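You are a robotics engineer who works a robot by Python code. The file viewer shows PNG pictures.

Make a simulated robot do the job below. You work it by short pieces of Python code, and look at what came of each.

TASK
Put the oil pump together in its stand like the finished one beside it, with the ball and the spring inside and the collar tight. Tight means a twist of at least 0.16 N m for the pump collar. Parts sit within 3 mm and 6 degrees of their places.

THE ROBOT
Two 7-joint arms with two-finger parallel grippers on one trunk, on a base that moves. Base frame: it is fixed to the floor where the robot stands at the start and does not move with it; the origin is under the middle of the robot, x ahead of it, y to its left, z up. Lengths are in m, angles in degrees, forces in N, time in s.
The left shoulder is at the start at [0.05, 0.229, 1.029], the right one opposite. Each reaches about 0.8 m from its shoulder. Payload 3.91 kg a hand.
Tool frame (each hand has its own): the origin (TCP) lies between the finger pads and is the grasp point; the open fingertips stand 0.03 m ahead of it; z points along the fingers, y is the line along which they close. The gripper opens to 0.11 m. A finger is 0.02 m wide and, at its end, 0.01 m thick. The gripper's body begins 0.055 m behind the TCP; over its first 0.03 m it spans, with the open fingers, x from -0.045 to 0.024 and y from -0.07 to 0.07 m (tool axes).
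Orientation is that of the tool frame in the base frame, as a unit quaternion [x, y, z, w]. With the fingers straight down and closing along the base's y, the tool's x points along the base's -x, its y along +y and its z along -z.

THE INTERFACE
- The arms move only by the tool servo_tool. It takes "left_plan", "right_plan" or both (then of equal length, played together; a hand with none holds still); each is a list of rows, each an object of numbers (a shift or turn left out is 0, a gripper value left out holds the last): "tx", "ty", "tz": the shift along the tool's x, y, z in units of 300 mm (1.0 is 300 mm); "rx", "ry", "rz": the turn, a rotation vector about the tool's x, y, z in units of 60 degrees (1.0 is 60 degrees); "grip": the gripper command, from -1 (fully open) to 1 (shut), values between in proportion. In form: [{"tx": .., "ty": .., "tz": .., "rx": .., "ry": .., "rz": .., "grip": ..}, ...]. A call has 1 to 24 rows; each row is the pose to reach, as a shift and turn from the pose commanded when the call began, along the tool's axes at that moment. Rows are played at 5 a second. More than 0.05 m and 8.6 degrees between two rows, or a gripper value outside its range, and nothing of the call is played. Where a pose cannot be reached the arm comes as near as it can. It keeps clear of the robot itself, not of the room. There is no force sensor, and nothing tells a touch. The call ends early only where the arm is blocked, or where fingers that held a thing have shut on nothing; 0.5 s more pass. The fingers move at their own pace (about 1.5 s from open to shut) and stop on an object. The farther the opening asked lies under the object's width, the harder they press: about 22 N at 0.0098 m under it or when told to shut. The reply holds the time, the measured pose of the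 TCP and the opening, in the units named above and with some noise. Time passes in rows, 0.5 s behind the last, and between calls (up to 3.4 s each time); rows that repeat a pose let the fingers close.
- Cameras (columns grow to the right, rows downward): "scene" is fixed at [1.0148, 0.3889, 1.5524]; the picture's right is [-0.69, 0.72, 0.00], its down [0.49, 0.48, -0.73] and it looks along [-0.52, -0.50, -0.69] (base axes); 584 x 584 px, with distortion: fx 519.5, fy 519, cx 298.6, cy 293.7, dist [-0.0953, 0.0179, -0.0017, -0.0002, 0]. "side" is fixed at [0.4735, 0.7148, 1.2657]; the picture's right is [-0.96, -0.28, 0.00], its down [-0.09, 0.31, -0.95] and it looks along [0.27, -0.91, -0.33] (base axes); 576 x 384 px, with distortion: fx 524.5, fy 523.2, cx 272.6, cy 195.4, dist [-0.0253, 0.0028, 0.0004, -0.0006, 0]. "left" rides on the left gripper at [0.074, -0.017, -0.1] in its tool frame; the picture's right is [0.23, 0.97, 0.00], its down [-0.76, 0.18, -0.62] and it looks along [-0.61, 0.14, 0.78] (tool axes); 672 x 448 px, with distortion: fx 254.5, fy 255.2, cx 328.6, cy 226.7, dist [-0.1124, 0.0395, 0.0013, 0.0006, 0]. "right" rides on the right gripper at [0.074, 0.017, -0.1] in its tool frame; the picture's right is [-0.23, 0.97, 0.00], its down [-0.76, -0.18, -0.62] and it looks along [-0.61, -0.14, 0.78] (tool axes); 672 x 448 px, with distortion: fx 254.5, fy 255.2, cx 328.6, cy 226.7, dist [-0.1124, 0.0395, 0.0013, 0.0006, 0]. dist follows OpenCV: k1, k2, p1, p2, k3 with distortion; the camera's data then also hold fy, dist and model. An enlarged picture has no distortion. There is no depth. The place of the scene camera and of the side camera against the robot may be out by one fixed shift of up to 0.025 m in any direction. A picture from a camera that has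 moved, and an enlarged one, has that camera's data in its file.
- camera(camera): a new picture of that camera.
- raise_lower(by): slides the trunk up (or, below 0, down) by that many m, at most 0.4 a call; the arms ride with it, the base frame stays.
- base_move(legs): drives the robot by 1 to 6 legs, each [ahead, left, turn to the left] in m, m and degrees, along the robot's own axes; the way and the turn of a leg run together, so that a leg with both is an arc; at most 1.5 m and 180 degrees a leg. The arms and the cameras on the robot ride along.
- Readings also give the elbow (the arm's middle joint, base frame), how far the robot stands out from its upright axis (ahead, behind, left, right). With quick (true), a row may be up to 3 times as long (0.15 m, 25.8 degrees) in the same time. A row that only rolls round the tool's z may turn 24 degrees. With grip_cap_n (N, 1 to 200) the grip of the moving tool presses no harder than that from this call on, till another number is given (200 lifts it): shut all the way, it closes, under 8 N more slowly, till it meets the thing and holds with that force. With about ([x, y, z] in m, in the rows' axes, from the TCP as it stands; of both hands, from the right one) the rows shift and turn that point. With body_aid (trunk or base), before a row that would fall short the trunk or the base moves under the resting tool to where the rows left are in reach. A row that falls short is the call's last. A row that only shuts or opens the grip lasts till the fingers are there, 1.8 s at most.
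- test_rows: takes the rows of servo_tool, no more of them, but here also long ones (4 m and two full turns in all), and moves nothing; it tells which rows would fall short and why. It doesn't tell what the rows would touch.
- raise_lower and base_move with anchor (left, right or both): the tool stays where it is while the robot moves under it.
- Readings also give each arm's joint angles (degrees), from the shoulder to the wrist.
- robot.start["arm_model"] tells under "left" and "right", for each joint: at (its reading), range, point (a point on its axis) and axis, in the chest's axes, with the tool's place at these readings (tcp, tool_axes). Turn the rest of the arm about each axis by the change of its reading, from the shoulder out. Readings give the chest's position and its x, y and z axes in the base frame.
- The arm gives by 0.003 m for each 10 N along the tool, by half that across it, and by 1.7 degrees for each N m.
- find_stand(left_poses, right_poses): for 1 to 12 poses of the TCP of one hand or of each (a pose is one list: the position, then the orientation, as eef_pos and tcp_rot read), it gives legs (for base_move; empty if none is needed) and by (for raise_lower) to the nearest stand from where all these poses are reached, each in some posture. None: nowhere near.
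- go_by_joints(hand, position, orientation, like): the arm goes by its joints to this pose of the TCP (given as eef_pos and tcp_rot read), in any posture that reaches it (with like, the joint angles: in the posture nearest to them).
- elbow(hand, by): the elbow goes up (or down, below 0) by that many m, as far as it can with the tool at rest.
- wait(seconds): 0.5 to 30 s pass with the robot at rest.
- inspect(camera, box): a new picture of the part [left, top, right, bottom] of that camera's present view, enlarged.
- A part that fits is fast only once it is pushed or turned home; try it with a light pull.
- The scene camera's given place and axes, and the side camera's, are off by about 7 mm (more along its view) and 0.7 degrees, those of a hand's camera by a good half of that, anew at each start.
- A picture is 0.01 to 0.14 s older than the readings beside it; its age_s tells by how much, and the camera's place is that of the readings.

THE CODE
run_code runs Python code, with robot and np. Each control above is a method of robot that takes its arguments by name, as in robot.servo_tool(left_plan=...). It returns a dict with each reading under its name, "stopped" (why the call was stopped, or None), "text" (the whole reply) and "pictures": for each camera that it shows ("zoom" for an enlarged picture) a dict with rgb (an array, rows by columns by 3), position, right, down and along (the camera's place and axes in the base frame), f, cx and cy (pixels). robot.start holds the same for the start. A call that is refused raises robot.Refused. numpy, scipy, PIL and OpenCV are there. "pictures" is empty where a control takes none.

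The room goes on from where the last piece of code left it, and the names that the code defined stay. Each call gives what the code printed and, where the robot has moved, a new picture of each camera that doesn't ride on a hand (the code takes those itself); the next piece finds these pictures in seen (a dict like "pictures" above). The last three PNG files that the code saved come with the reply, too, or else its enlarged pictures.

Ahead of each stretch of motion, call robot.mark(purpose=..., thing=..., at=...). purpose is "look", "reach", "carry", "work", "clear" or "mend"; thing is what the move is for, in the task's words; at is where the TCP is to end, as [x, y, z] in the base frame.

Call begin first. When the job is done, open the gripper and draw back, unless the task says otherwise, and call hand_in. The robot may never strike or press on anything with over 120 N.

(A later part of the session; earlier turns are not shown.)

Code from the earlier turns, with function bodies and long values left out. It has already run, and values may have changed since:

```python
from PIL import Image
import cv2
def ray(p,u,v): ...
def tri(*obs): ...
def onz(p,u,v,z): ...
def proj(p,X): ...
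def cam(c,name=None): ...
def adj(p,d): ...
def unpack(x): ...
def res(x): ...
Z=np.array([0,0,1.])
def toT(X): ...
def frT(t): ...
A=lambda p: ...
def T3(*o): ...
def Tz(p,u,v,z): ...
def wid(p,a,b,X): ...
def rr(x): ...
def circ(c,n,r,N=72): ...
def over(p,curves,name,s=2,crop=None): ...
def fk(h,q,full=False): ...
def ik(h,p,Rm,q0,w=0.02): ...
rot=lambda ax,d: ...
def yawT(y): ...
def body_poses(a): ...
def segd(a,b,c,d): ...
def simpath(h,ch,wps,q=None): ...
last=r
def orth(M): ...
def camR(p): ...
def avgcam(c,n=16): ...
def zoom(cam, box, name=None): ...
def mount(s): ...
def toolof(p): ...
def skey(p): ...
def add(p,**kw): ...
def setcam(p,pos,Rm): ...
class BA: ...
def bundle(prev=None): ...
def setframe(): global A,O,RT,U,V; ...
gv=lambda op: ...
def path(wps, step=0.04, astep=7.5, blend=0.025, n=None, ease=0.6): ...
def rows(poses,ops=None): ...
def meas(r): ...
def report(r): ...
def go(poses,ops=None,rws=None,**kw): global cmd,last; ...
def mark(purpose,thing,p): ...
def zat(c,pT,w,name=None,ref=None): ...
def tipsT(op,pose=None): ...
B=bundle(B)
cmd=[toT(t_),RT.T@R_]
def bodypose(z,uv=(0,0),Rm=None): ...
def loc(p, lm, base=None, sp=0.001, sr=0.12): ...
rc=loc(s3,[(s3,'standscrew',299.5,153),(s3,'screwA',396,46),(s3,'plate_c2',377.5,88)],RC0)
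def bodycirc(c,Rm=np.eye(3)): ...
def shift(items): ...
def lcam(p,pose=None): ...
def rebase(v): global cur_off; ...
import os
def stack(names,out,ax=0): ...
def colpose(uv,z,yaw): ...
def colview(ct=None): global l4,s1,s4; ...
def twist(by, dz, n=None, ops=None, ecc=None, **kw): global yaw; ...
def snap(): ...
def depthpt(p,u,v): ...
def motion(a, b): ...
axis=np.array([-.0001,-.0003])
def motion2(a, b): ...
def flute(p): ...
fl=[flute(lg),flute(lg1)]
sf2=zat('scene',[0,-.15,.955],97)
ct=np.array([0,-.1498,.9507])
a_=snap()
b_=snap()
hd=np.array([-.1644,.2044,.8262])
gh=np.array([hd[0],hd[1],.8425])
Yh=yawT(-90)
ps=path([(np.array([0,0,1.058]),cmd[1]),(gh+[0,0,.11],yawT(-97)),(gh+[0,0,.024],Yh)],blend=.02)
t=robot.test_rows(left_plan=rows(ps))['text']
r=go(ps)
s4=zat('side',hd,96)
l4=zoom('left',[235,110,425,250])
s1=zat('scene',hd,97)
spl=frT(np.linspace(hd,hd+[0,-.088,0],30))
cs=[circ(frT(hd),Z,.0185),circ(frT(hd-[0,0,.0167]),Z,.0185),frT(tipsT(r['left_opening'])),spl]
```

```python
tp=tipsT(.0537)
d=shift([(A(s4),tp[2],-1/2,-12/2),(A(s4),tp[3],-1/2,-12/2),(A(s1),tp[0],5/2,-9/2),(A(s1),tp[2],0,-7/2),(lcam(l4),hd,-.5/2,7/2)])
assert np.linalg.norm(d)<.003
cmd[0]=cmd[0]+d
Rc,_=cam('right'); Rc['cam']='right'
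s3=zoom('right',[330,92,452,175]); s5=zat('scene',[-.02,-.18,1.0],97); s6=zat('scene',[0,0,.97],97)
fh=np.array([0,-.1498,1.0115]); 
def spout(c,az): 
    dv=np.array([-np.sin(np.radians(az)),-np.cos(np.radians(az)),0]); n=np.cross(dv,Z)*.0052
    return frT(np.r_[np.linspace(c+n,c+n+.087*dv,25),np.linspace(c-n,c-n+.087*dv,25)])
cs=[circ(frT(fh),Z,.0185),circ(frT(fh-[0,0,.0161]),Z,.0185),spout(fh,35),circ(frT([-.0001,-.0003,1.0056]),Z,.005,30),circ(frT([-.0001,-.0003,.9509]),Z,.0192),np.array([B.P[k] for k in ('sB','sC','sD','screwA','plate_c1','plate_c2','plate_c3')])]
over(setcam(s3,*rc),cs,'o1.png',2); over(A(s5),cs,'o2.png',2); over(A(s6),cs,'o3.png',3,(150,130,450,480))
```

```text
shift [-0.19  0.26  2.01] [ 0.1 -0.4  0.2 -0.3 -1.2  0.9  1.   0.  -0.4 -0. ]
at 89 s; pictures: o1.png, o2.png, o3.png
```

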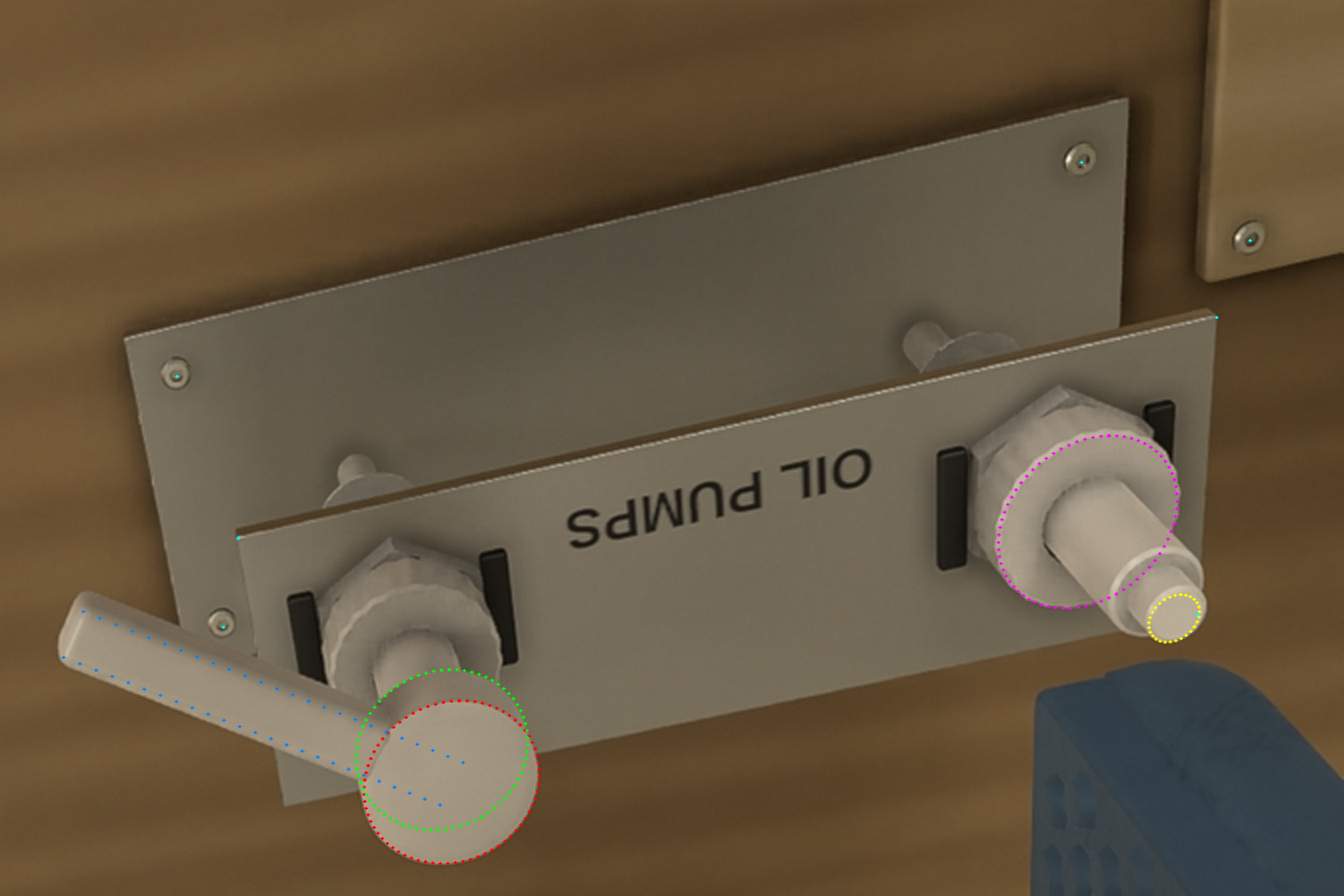

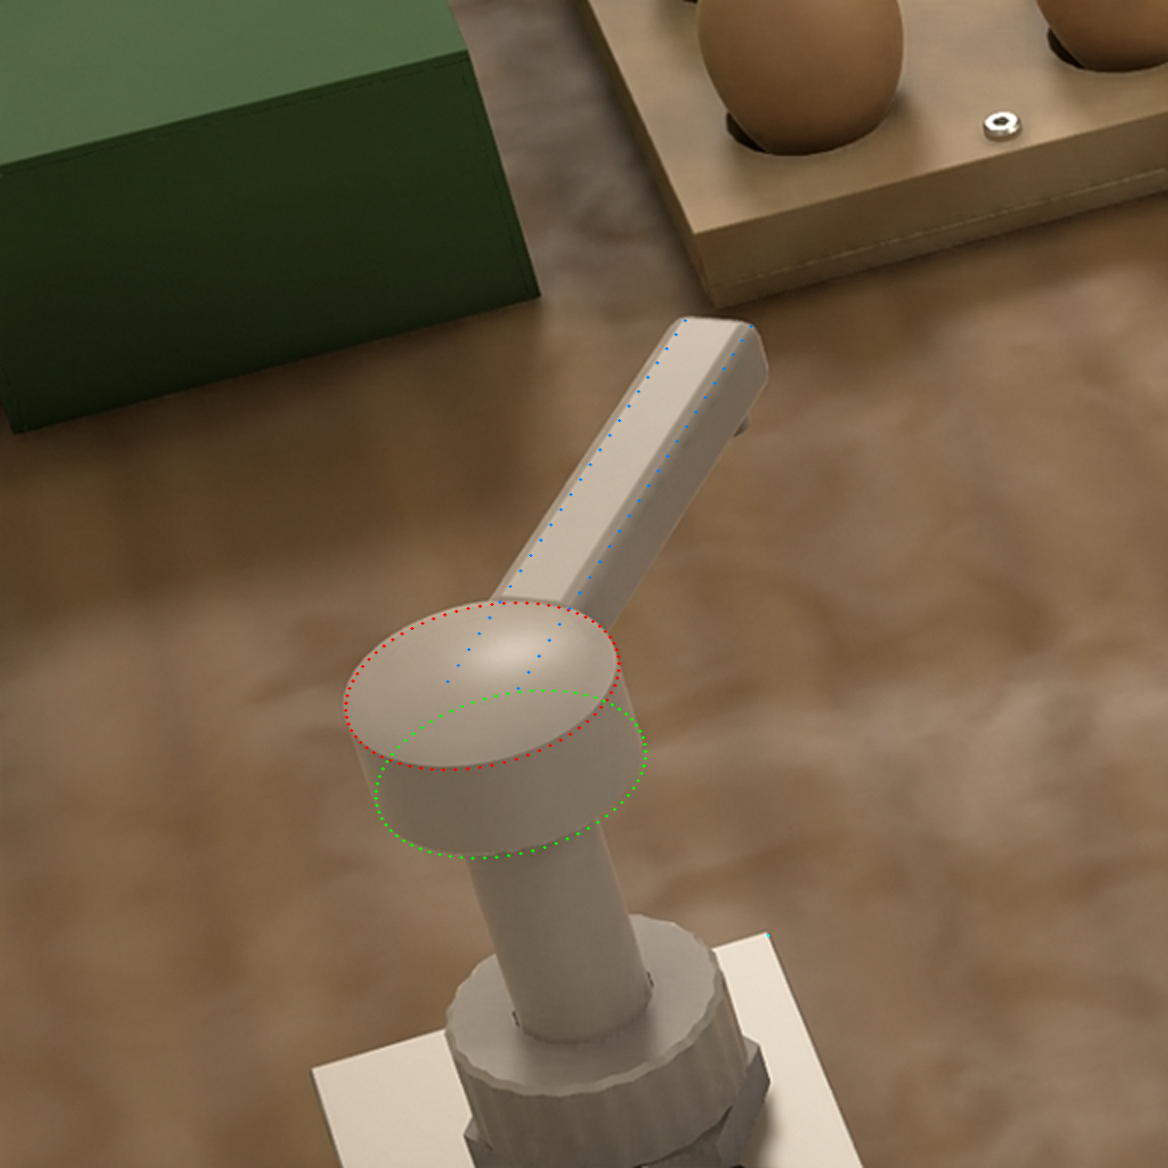

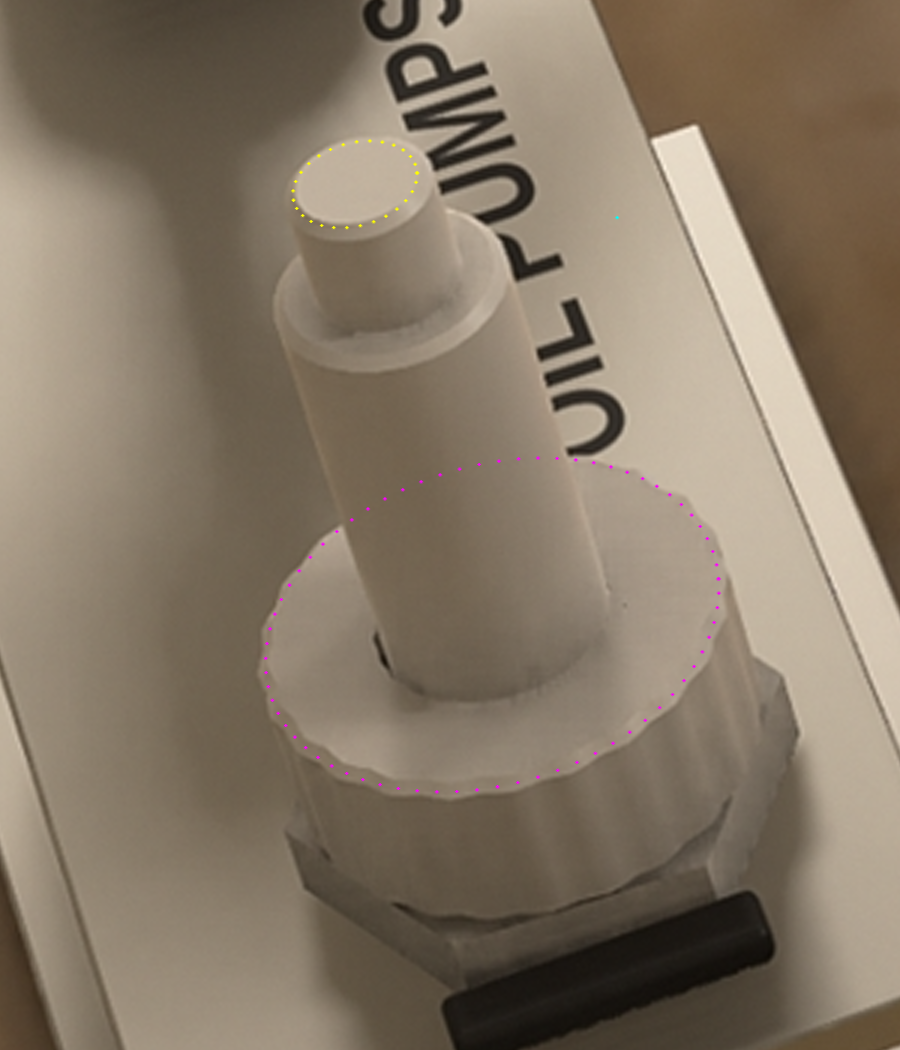

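```python
mark('reach','pump head',gh)
ps=path([(gh,Yh)],step=.012)
r=go(ps+[ps[-1]],[.053]*len(ps)+[0.0],grip_cap_n=200)
Yf=yawT(-125); stub=np.array([-.0004,-.0003,1.0057])
if 0.033<r['left_opening']<0.039:
    ts=np.array([stub[0],stub[1],1.0425]); rebase(0)
    mark('carry','pump head',[0,0,1.028])
    r=go(path([(gh+[0,0,.09],Yh),(np.array([-.045,.055,1.065]),yawT(-120)),(np.array([0,0,1.062]),Yf),(ts,Yf)],step=.03,blend=.016))
    ht=ts-[0,0,.0163]
    def headview(ht):
        global s4,l4,s1
        s4=zat('side',[-.01,0,.99],96); l4=zoom('left',[232,100,426,260]); s1=zat('scene',[0,0,.99],97)
        cs=[circ(frT(ht),Z,.0185),circ(frT(ht-[0,0,.0161]),Z,.0185),circ(frT(stub),Z,.005,30),frT(tipsT(last['left_opening'])),spout(ht,35),circ(frT([-.0001,-.0003,.9509]),Z,.0192)]
        over(lcam(l4),cs,'o1.png',3,(150,0,520,400)); over(A(s4),cs,'o2.png',3,(150,20,576,360)); over(A(s1),cs,'o3.png',3,(100,100,480,460))
    headview(ht)
```

```text
stopped None | cmd [-164.4  204.4  842.5] meas-cmd [-0.2 -0.7 -1.8] [ 0.   0.  -0.2] open 0.0363 q [66.5, 62.9, -103.5, 118.9, 62.2, -66.3, -27.0] chest [0.3173, -0.0528, 1.2288] t 90.6
stopped None | cmd [  -0.4   -0.3 1042.5] meas-cmd [ 0.2 -0.6 -2.1] [0.09 0.07 0.09] open 0.0363 q [89.7, 20.5, -89.0, 85.1, 89.6, -90.9, -60.3] chest [0.3171, -0.053, 1.2273] t 94.2
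at 94 s; pictures: scene, side, o1.png, o2.png, o3.png
```

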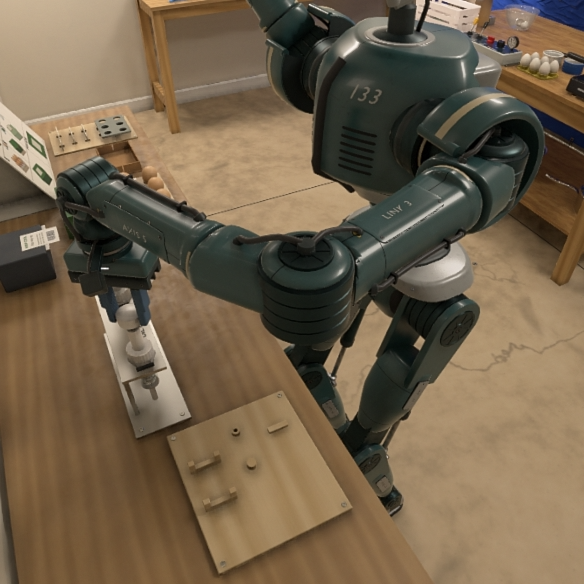

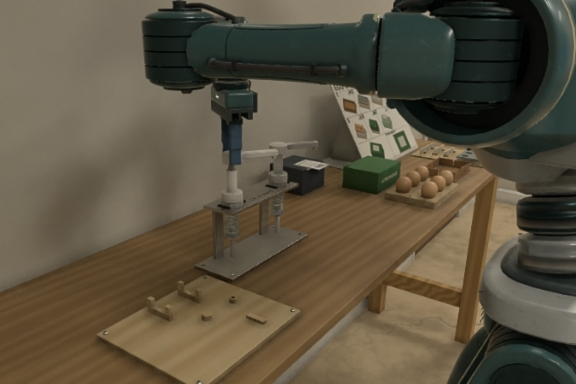

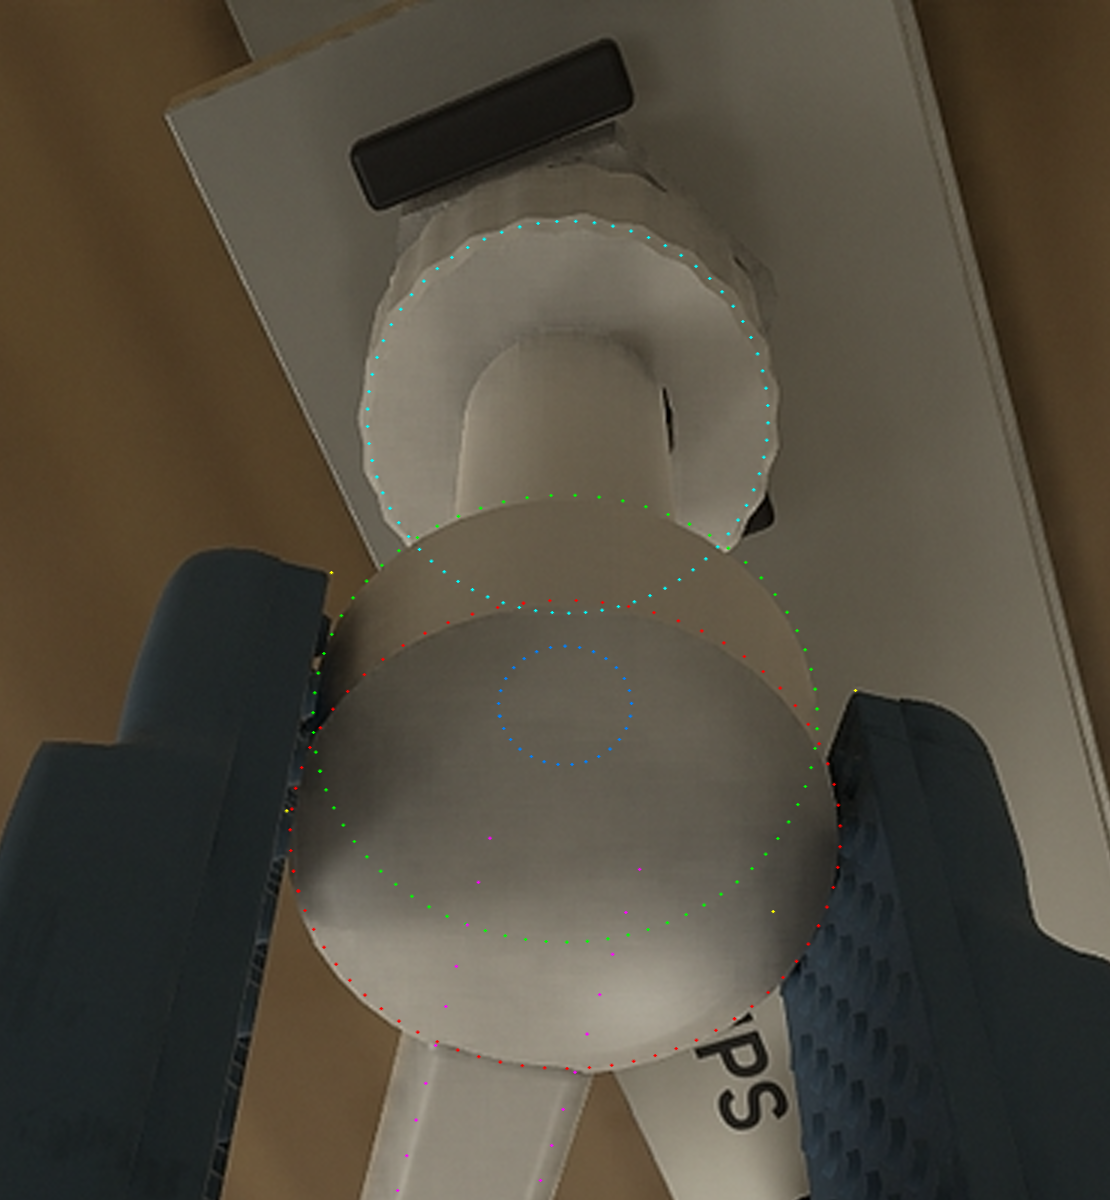

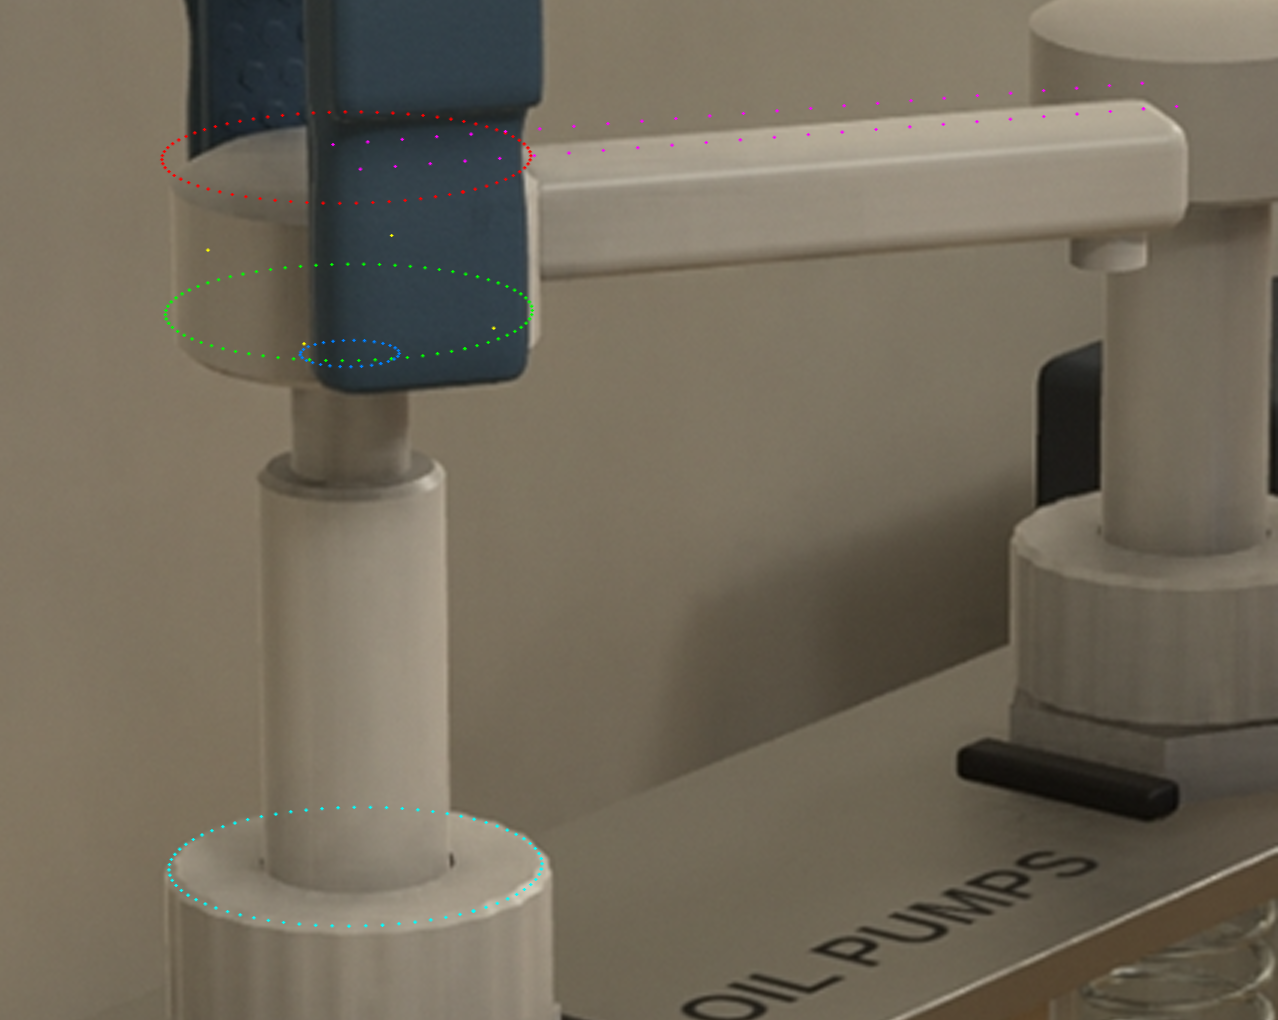

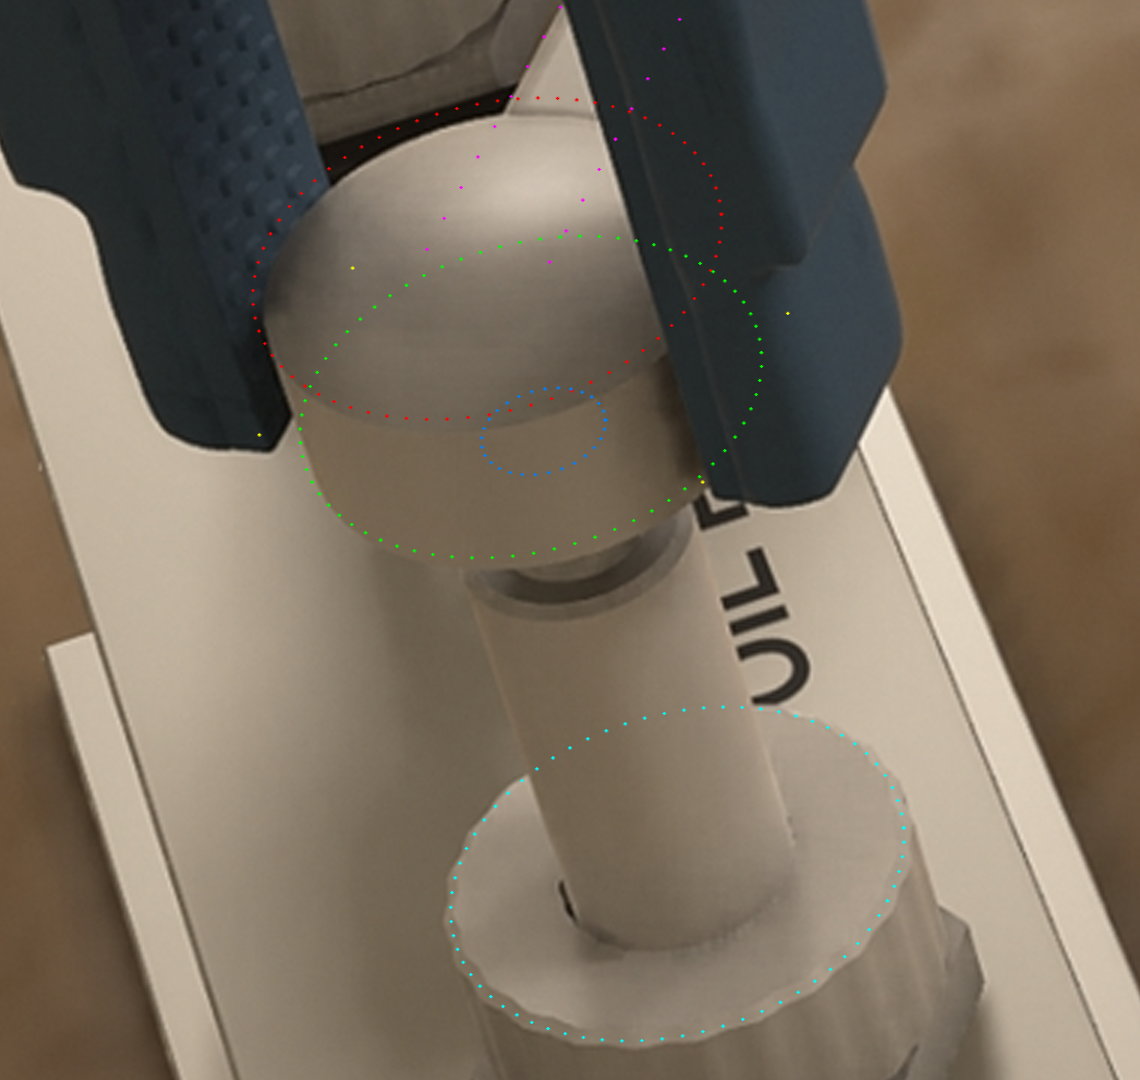

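```python
tp=tipsT(.0366)
dc=shift([(A(s4),ht,8/3,23/3),(A(s1),ht,9/3,13/3)])
d=shift([(A(s1),tp[2],13/3,18/3),(A(s1),tp[0],12/3,17/3),(lcam(l4),[0,0,.9509],-1/3,-4/3)])
assert np.linalg.norm(d)<.005
cmd[0]=cmd[0]+d; htool=cmd[1].T@(ht+dc-cmd[0]); print(htool*1000)
hp=lambda z: (np.array([stub[0],stub[1],z])-Yf@htool,Yf)
mark('work','pump head',hp(1.004)[0])
r=go([hp(z) for z in (1.0232,1.0215,1.019,1.016,1.012,1.008,1.004)])
headview(np.r_[stub[:2],1.004]); os.remove('o1.png'); s2=zat('side',[0,-.04,.945],200,'z1.png')
```

```text
shift [-0.38 -0.81 -2.44] [ 0.1 -0.1 -0.   0.2]
shift [-0.48 -0.68 -2.96] [-0.1 -0.1 -0.2  0.3 -0.4  0.2]
[-0.0454  0.1635 15.7834]
stopped None | cmd [  -0.5   -0.2 1019.8] meas-cmd [ 0.5 -0.   8.1] [-0.11 -0.23  0.2 ] open 0.0363 q [88.3, 20.5, -89.4, 84.7, 88.2, -89.7, -60.5] chest [0.3168, -0.0531, 1.2278] t 96.0
at 96 s; pictures: scene, side, o2.png, o3.png, z1.png
```

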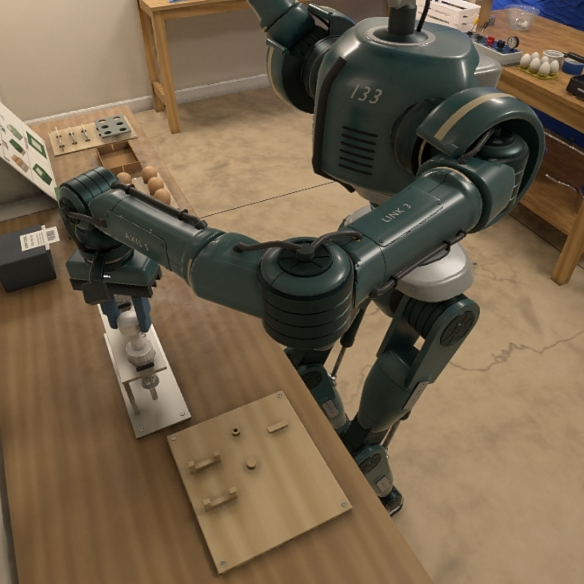

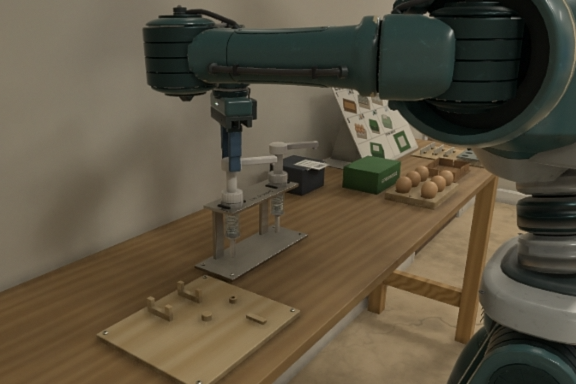

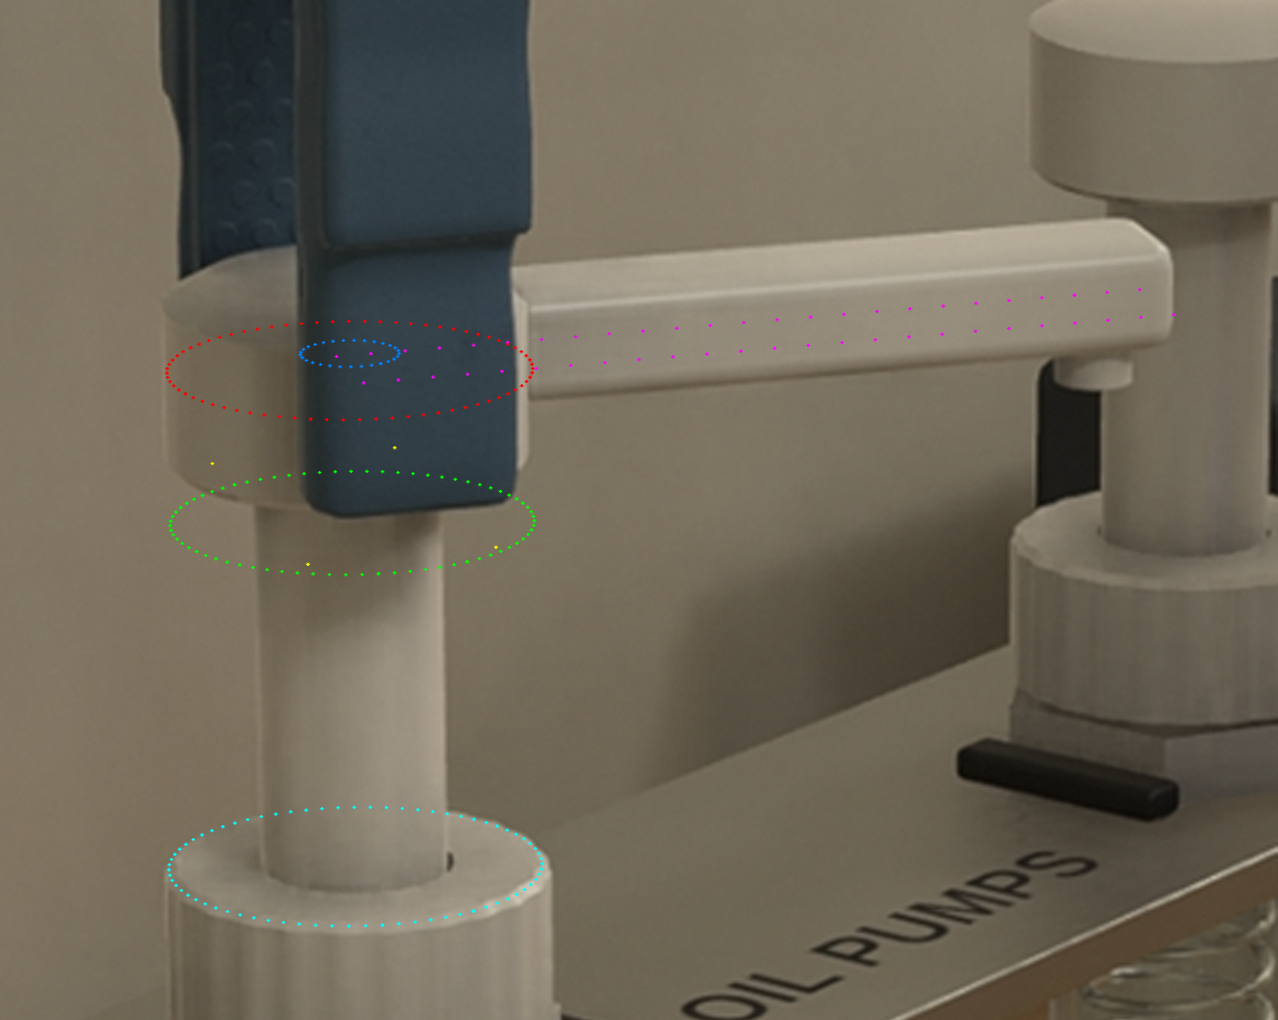

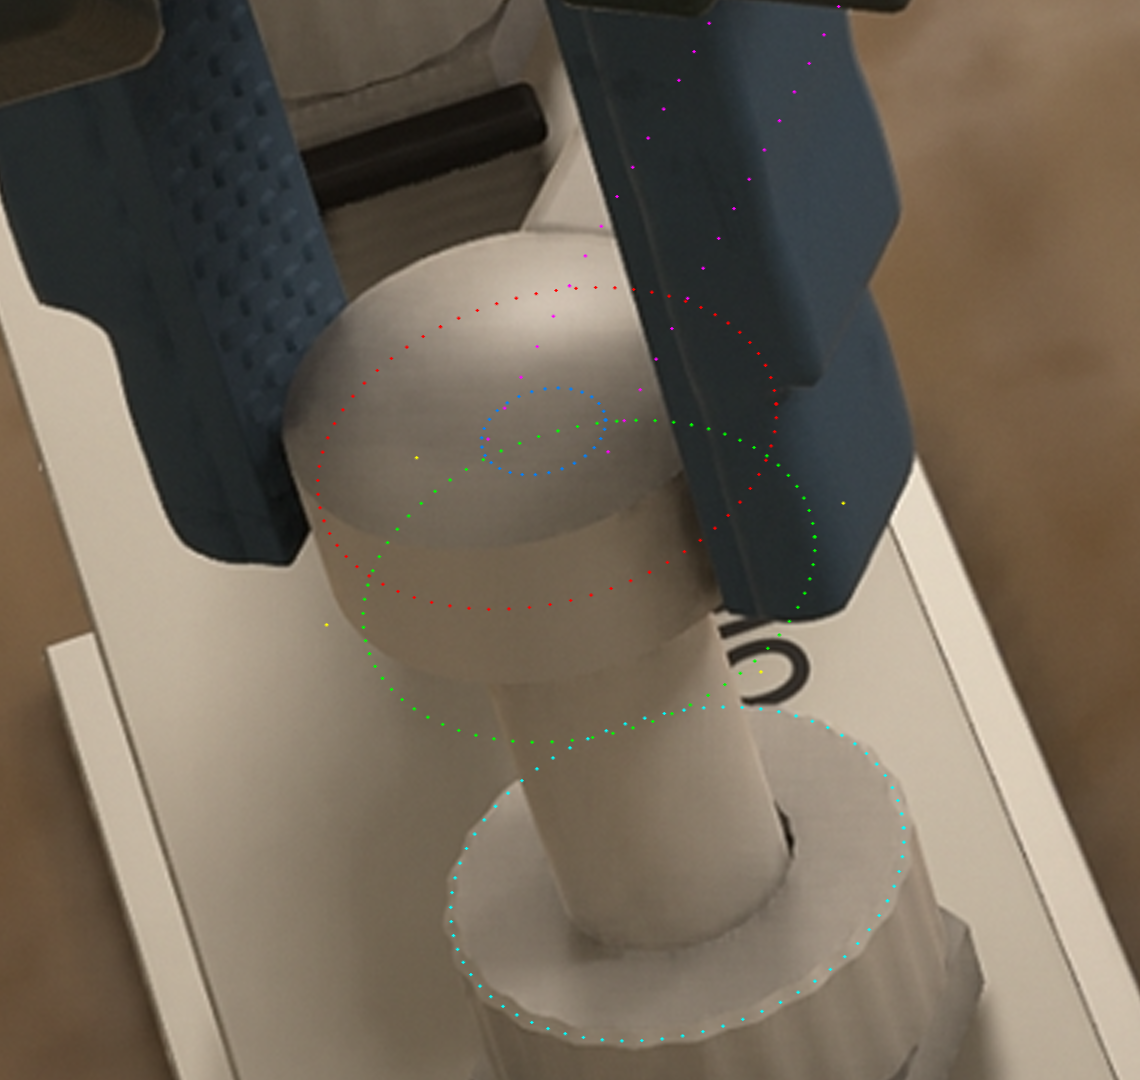

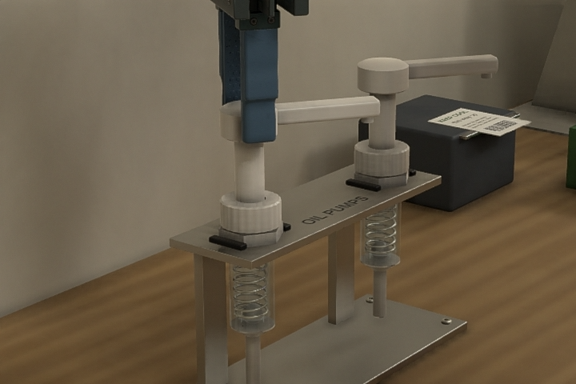

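```python
stub=np.array([-.0008,-.0001,1.0057])
mark('work','pump head',hp(1.0146)[0])
r=go([hp(z) for z in (1.009,1.0125,1.0146)])
headview(np.r_[0,-.0003,1.0146]); os.remove('o1.png'); os.remove('o3.png'); s2=zat('side',[0,0,.91],96)
over(A(s2),[circ(frT([-.0001,-.0003,.9509]),Z,.0192),bodycirc([-.0001,-.0003,.925])[3]],'o4.png',3,(150,0,430,384))
```

```text
stopped None | cmd [  -0.9    0.  1030.4] meas-cmd [0.8 0.3 2.9] [0.09 0.07 0.31] open 0.0363 q [88.7, 20.6, -89.1, 84.9, 88.7, -90.4, -60.5] chest [0.3169, -0.0531, 1.2283] t 96.8
at 97 s; pictures: scene, side, o2.png, o4.png
```

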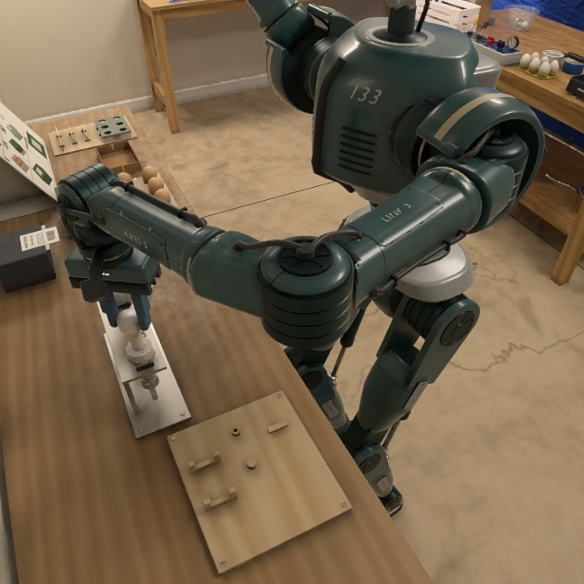

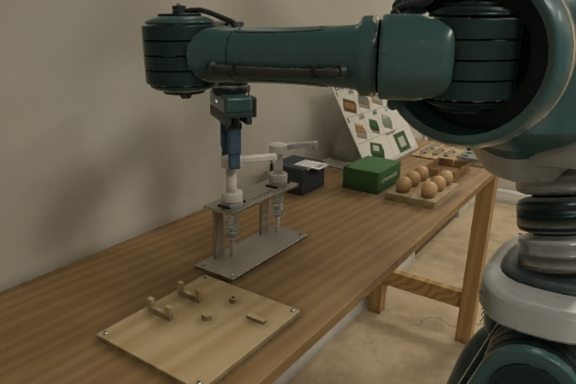

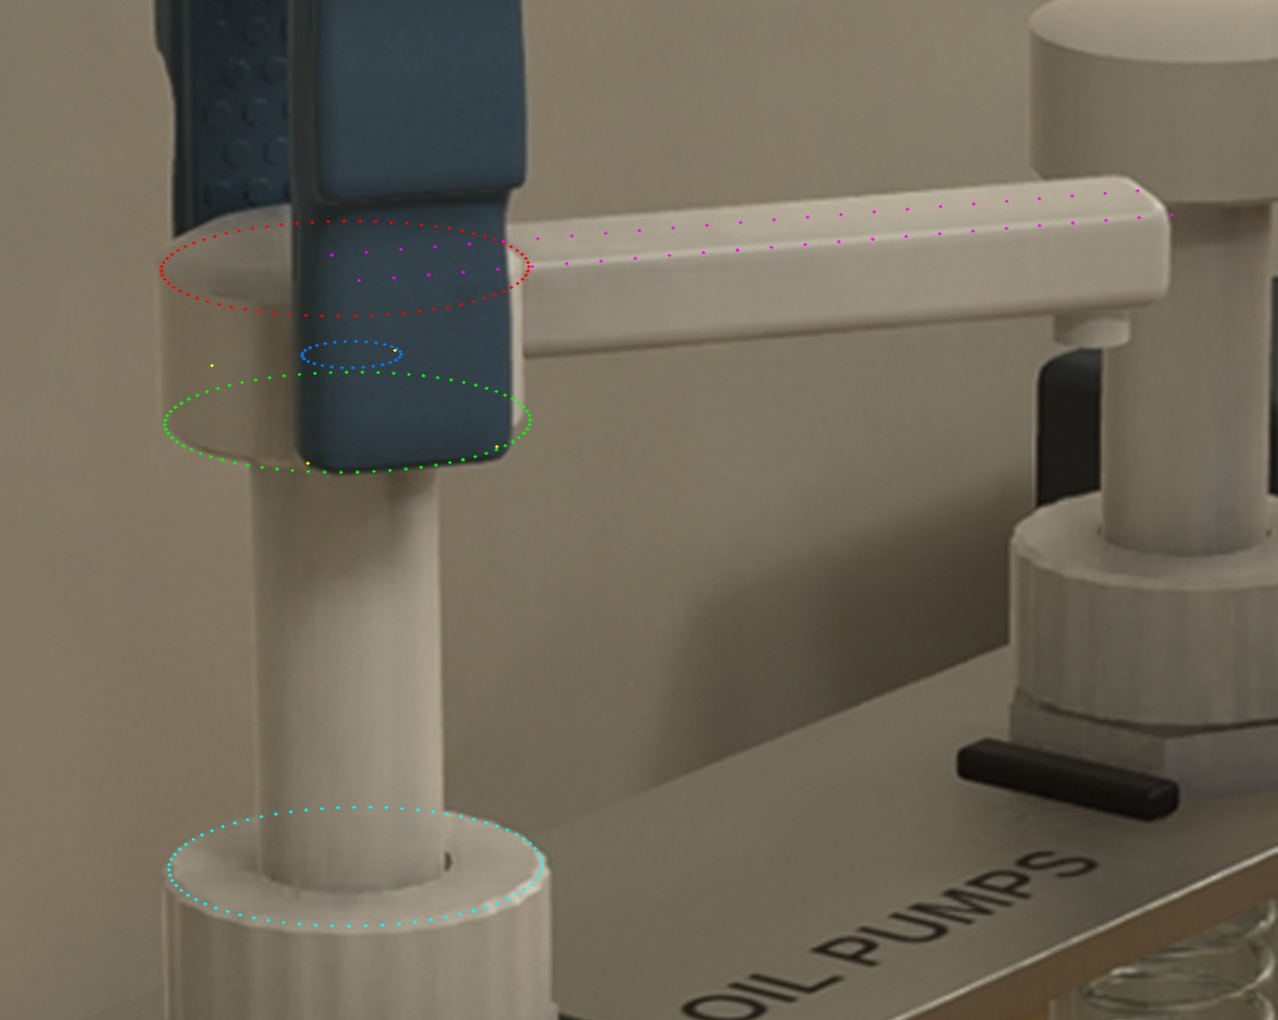

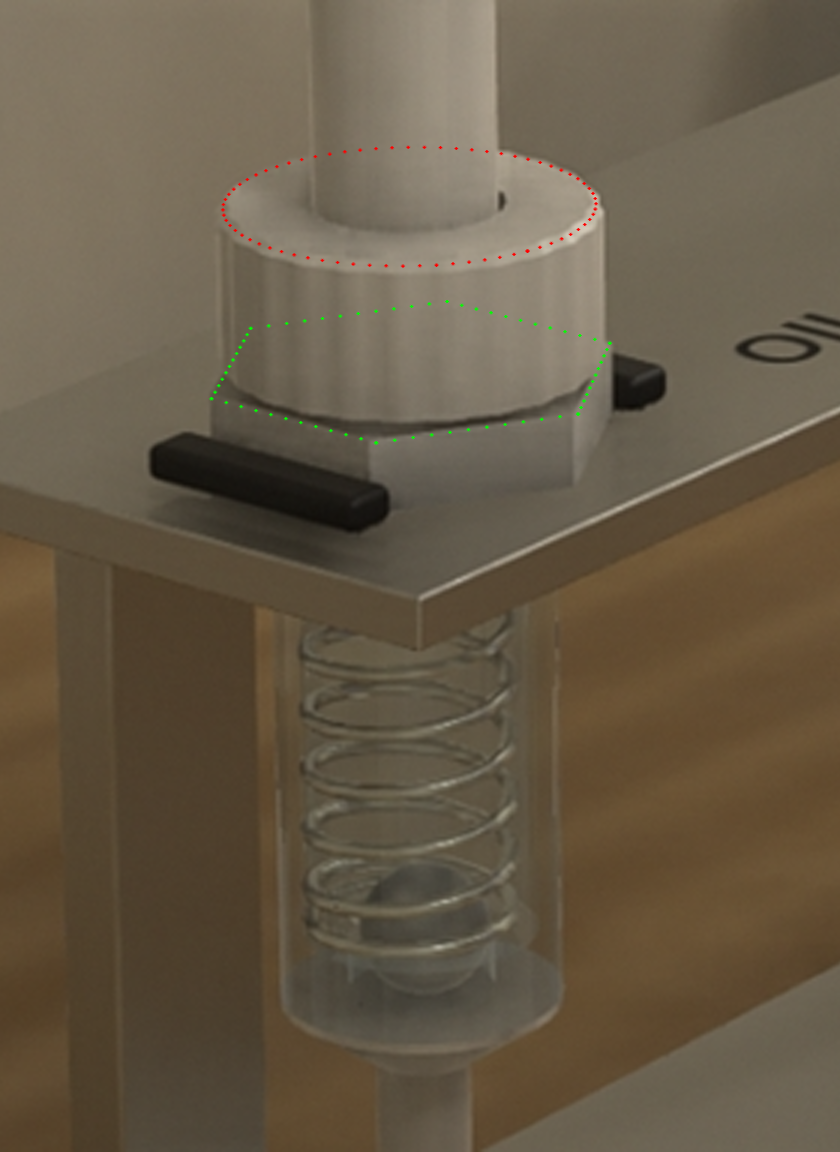

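```python
stub=np.array([-.0009,-.0002,1.0057])
mark('carry','pump head',hp(1.0100)[0])
r=go([hp(z) for z in (1.012,1.0100)])
mark('clear','pump head',cmd[0])
r=go([tuple(cmd)],.06)
headview(np.r_[-.0001,-.0003,1.0117]); os.remove('o1.png')
sfin=zat('side',[-.01,-.15,.99],96); fh=np.array([0,-.1498,1.0117])
over(A(sfin),[circ(frT(fh),Z,.0185),circ(frT(fh-[0,0,.0161]),Z,.0185),spout(fh,35)],'o4.png',3,(150,20,576,260))
```

```text
stopped None | cmd [  -1.    -0.1 1025.8] meas-cmd [ 0.4 -0.1  1.8] [0.09 0.07 0.31] open 0.0363 q [88.2, 20.6, -89.3, 85.0, 88.3, -90.0, -60.3] chest [0.3169, -0.0531, 1.2283] t 97.5
stopped None | cmd [  -1.    -0.1 1025.8] meas-cmd [ 0.5 -0.   1.6] [ 0.    0.   -0.02] open 0.0601 q [88.2, 20.6, -89.2, 85.0, 88.3, -90.0, -60.7] chest [0.3169, -0.0531, 1.2283] t 98.3
at 98 s; pictures: scene, side, o2.png, o3.png, o4.png
```

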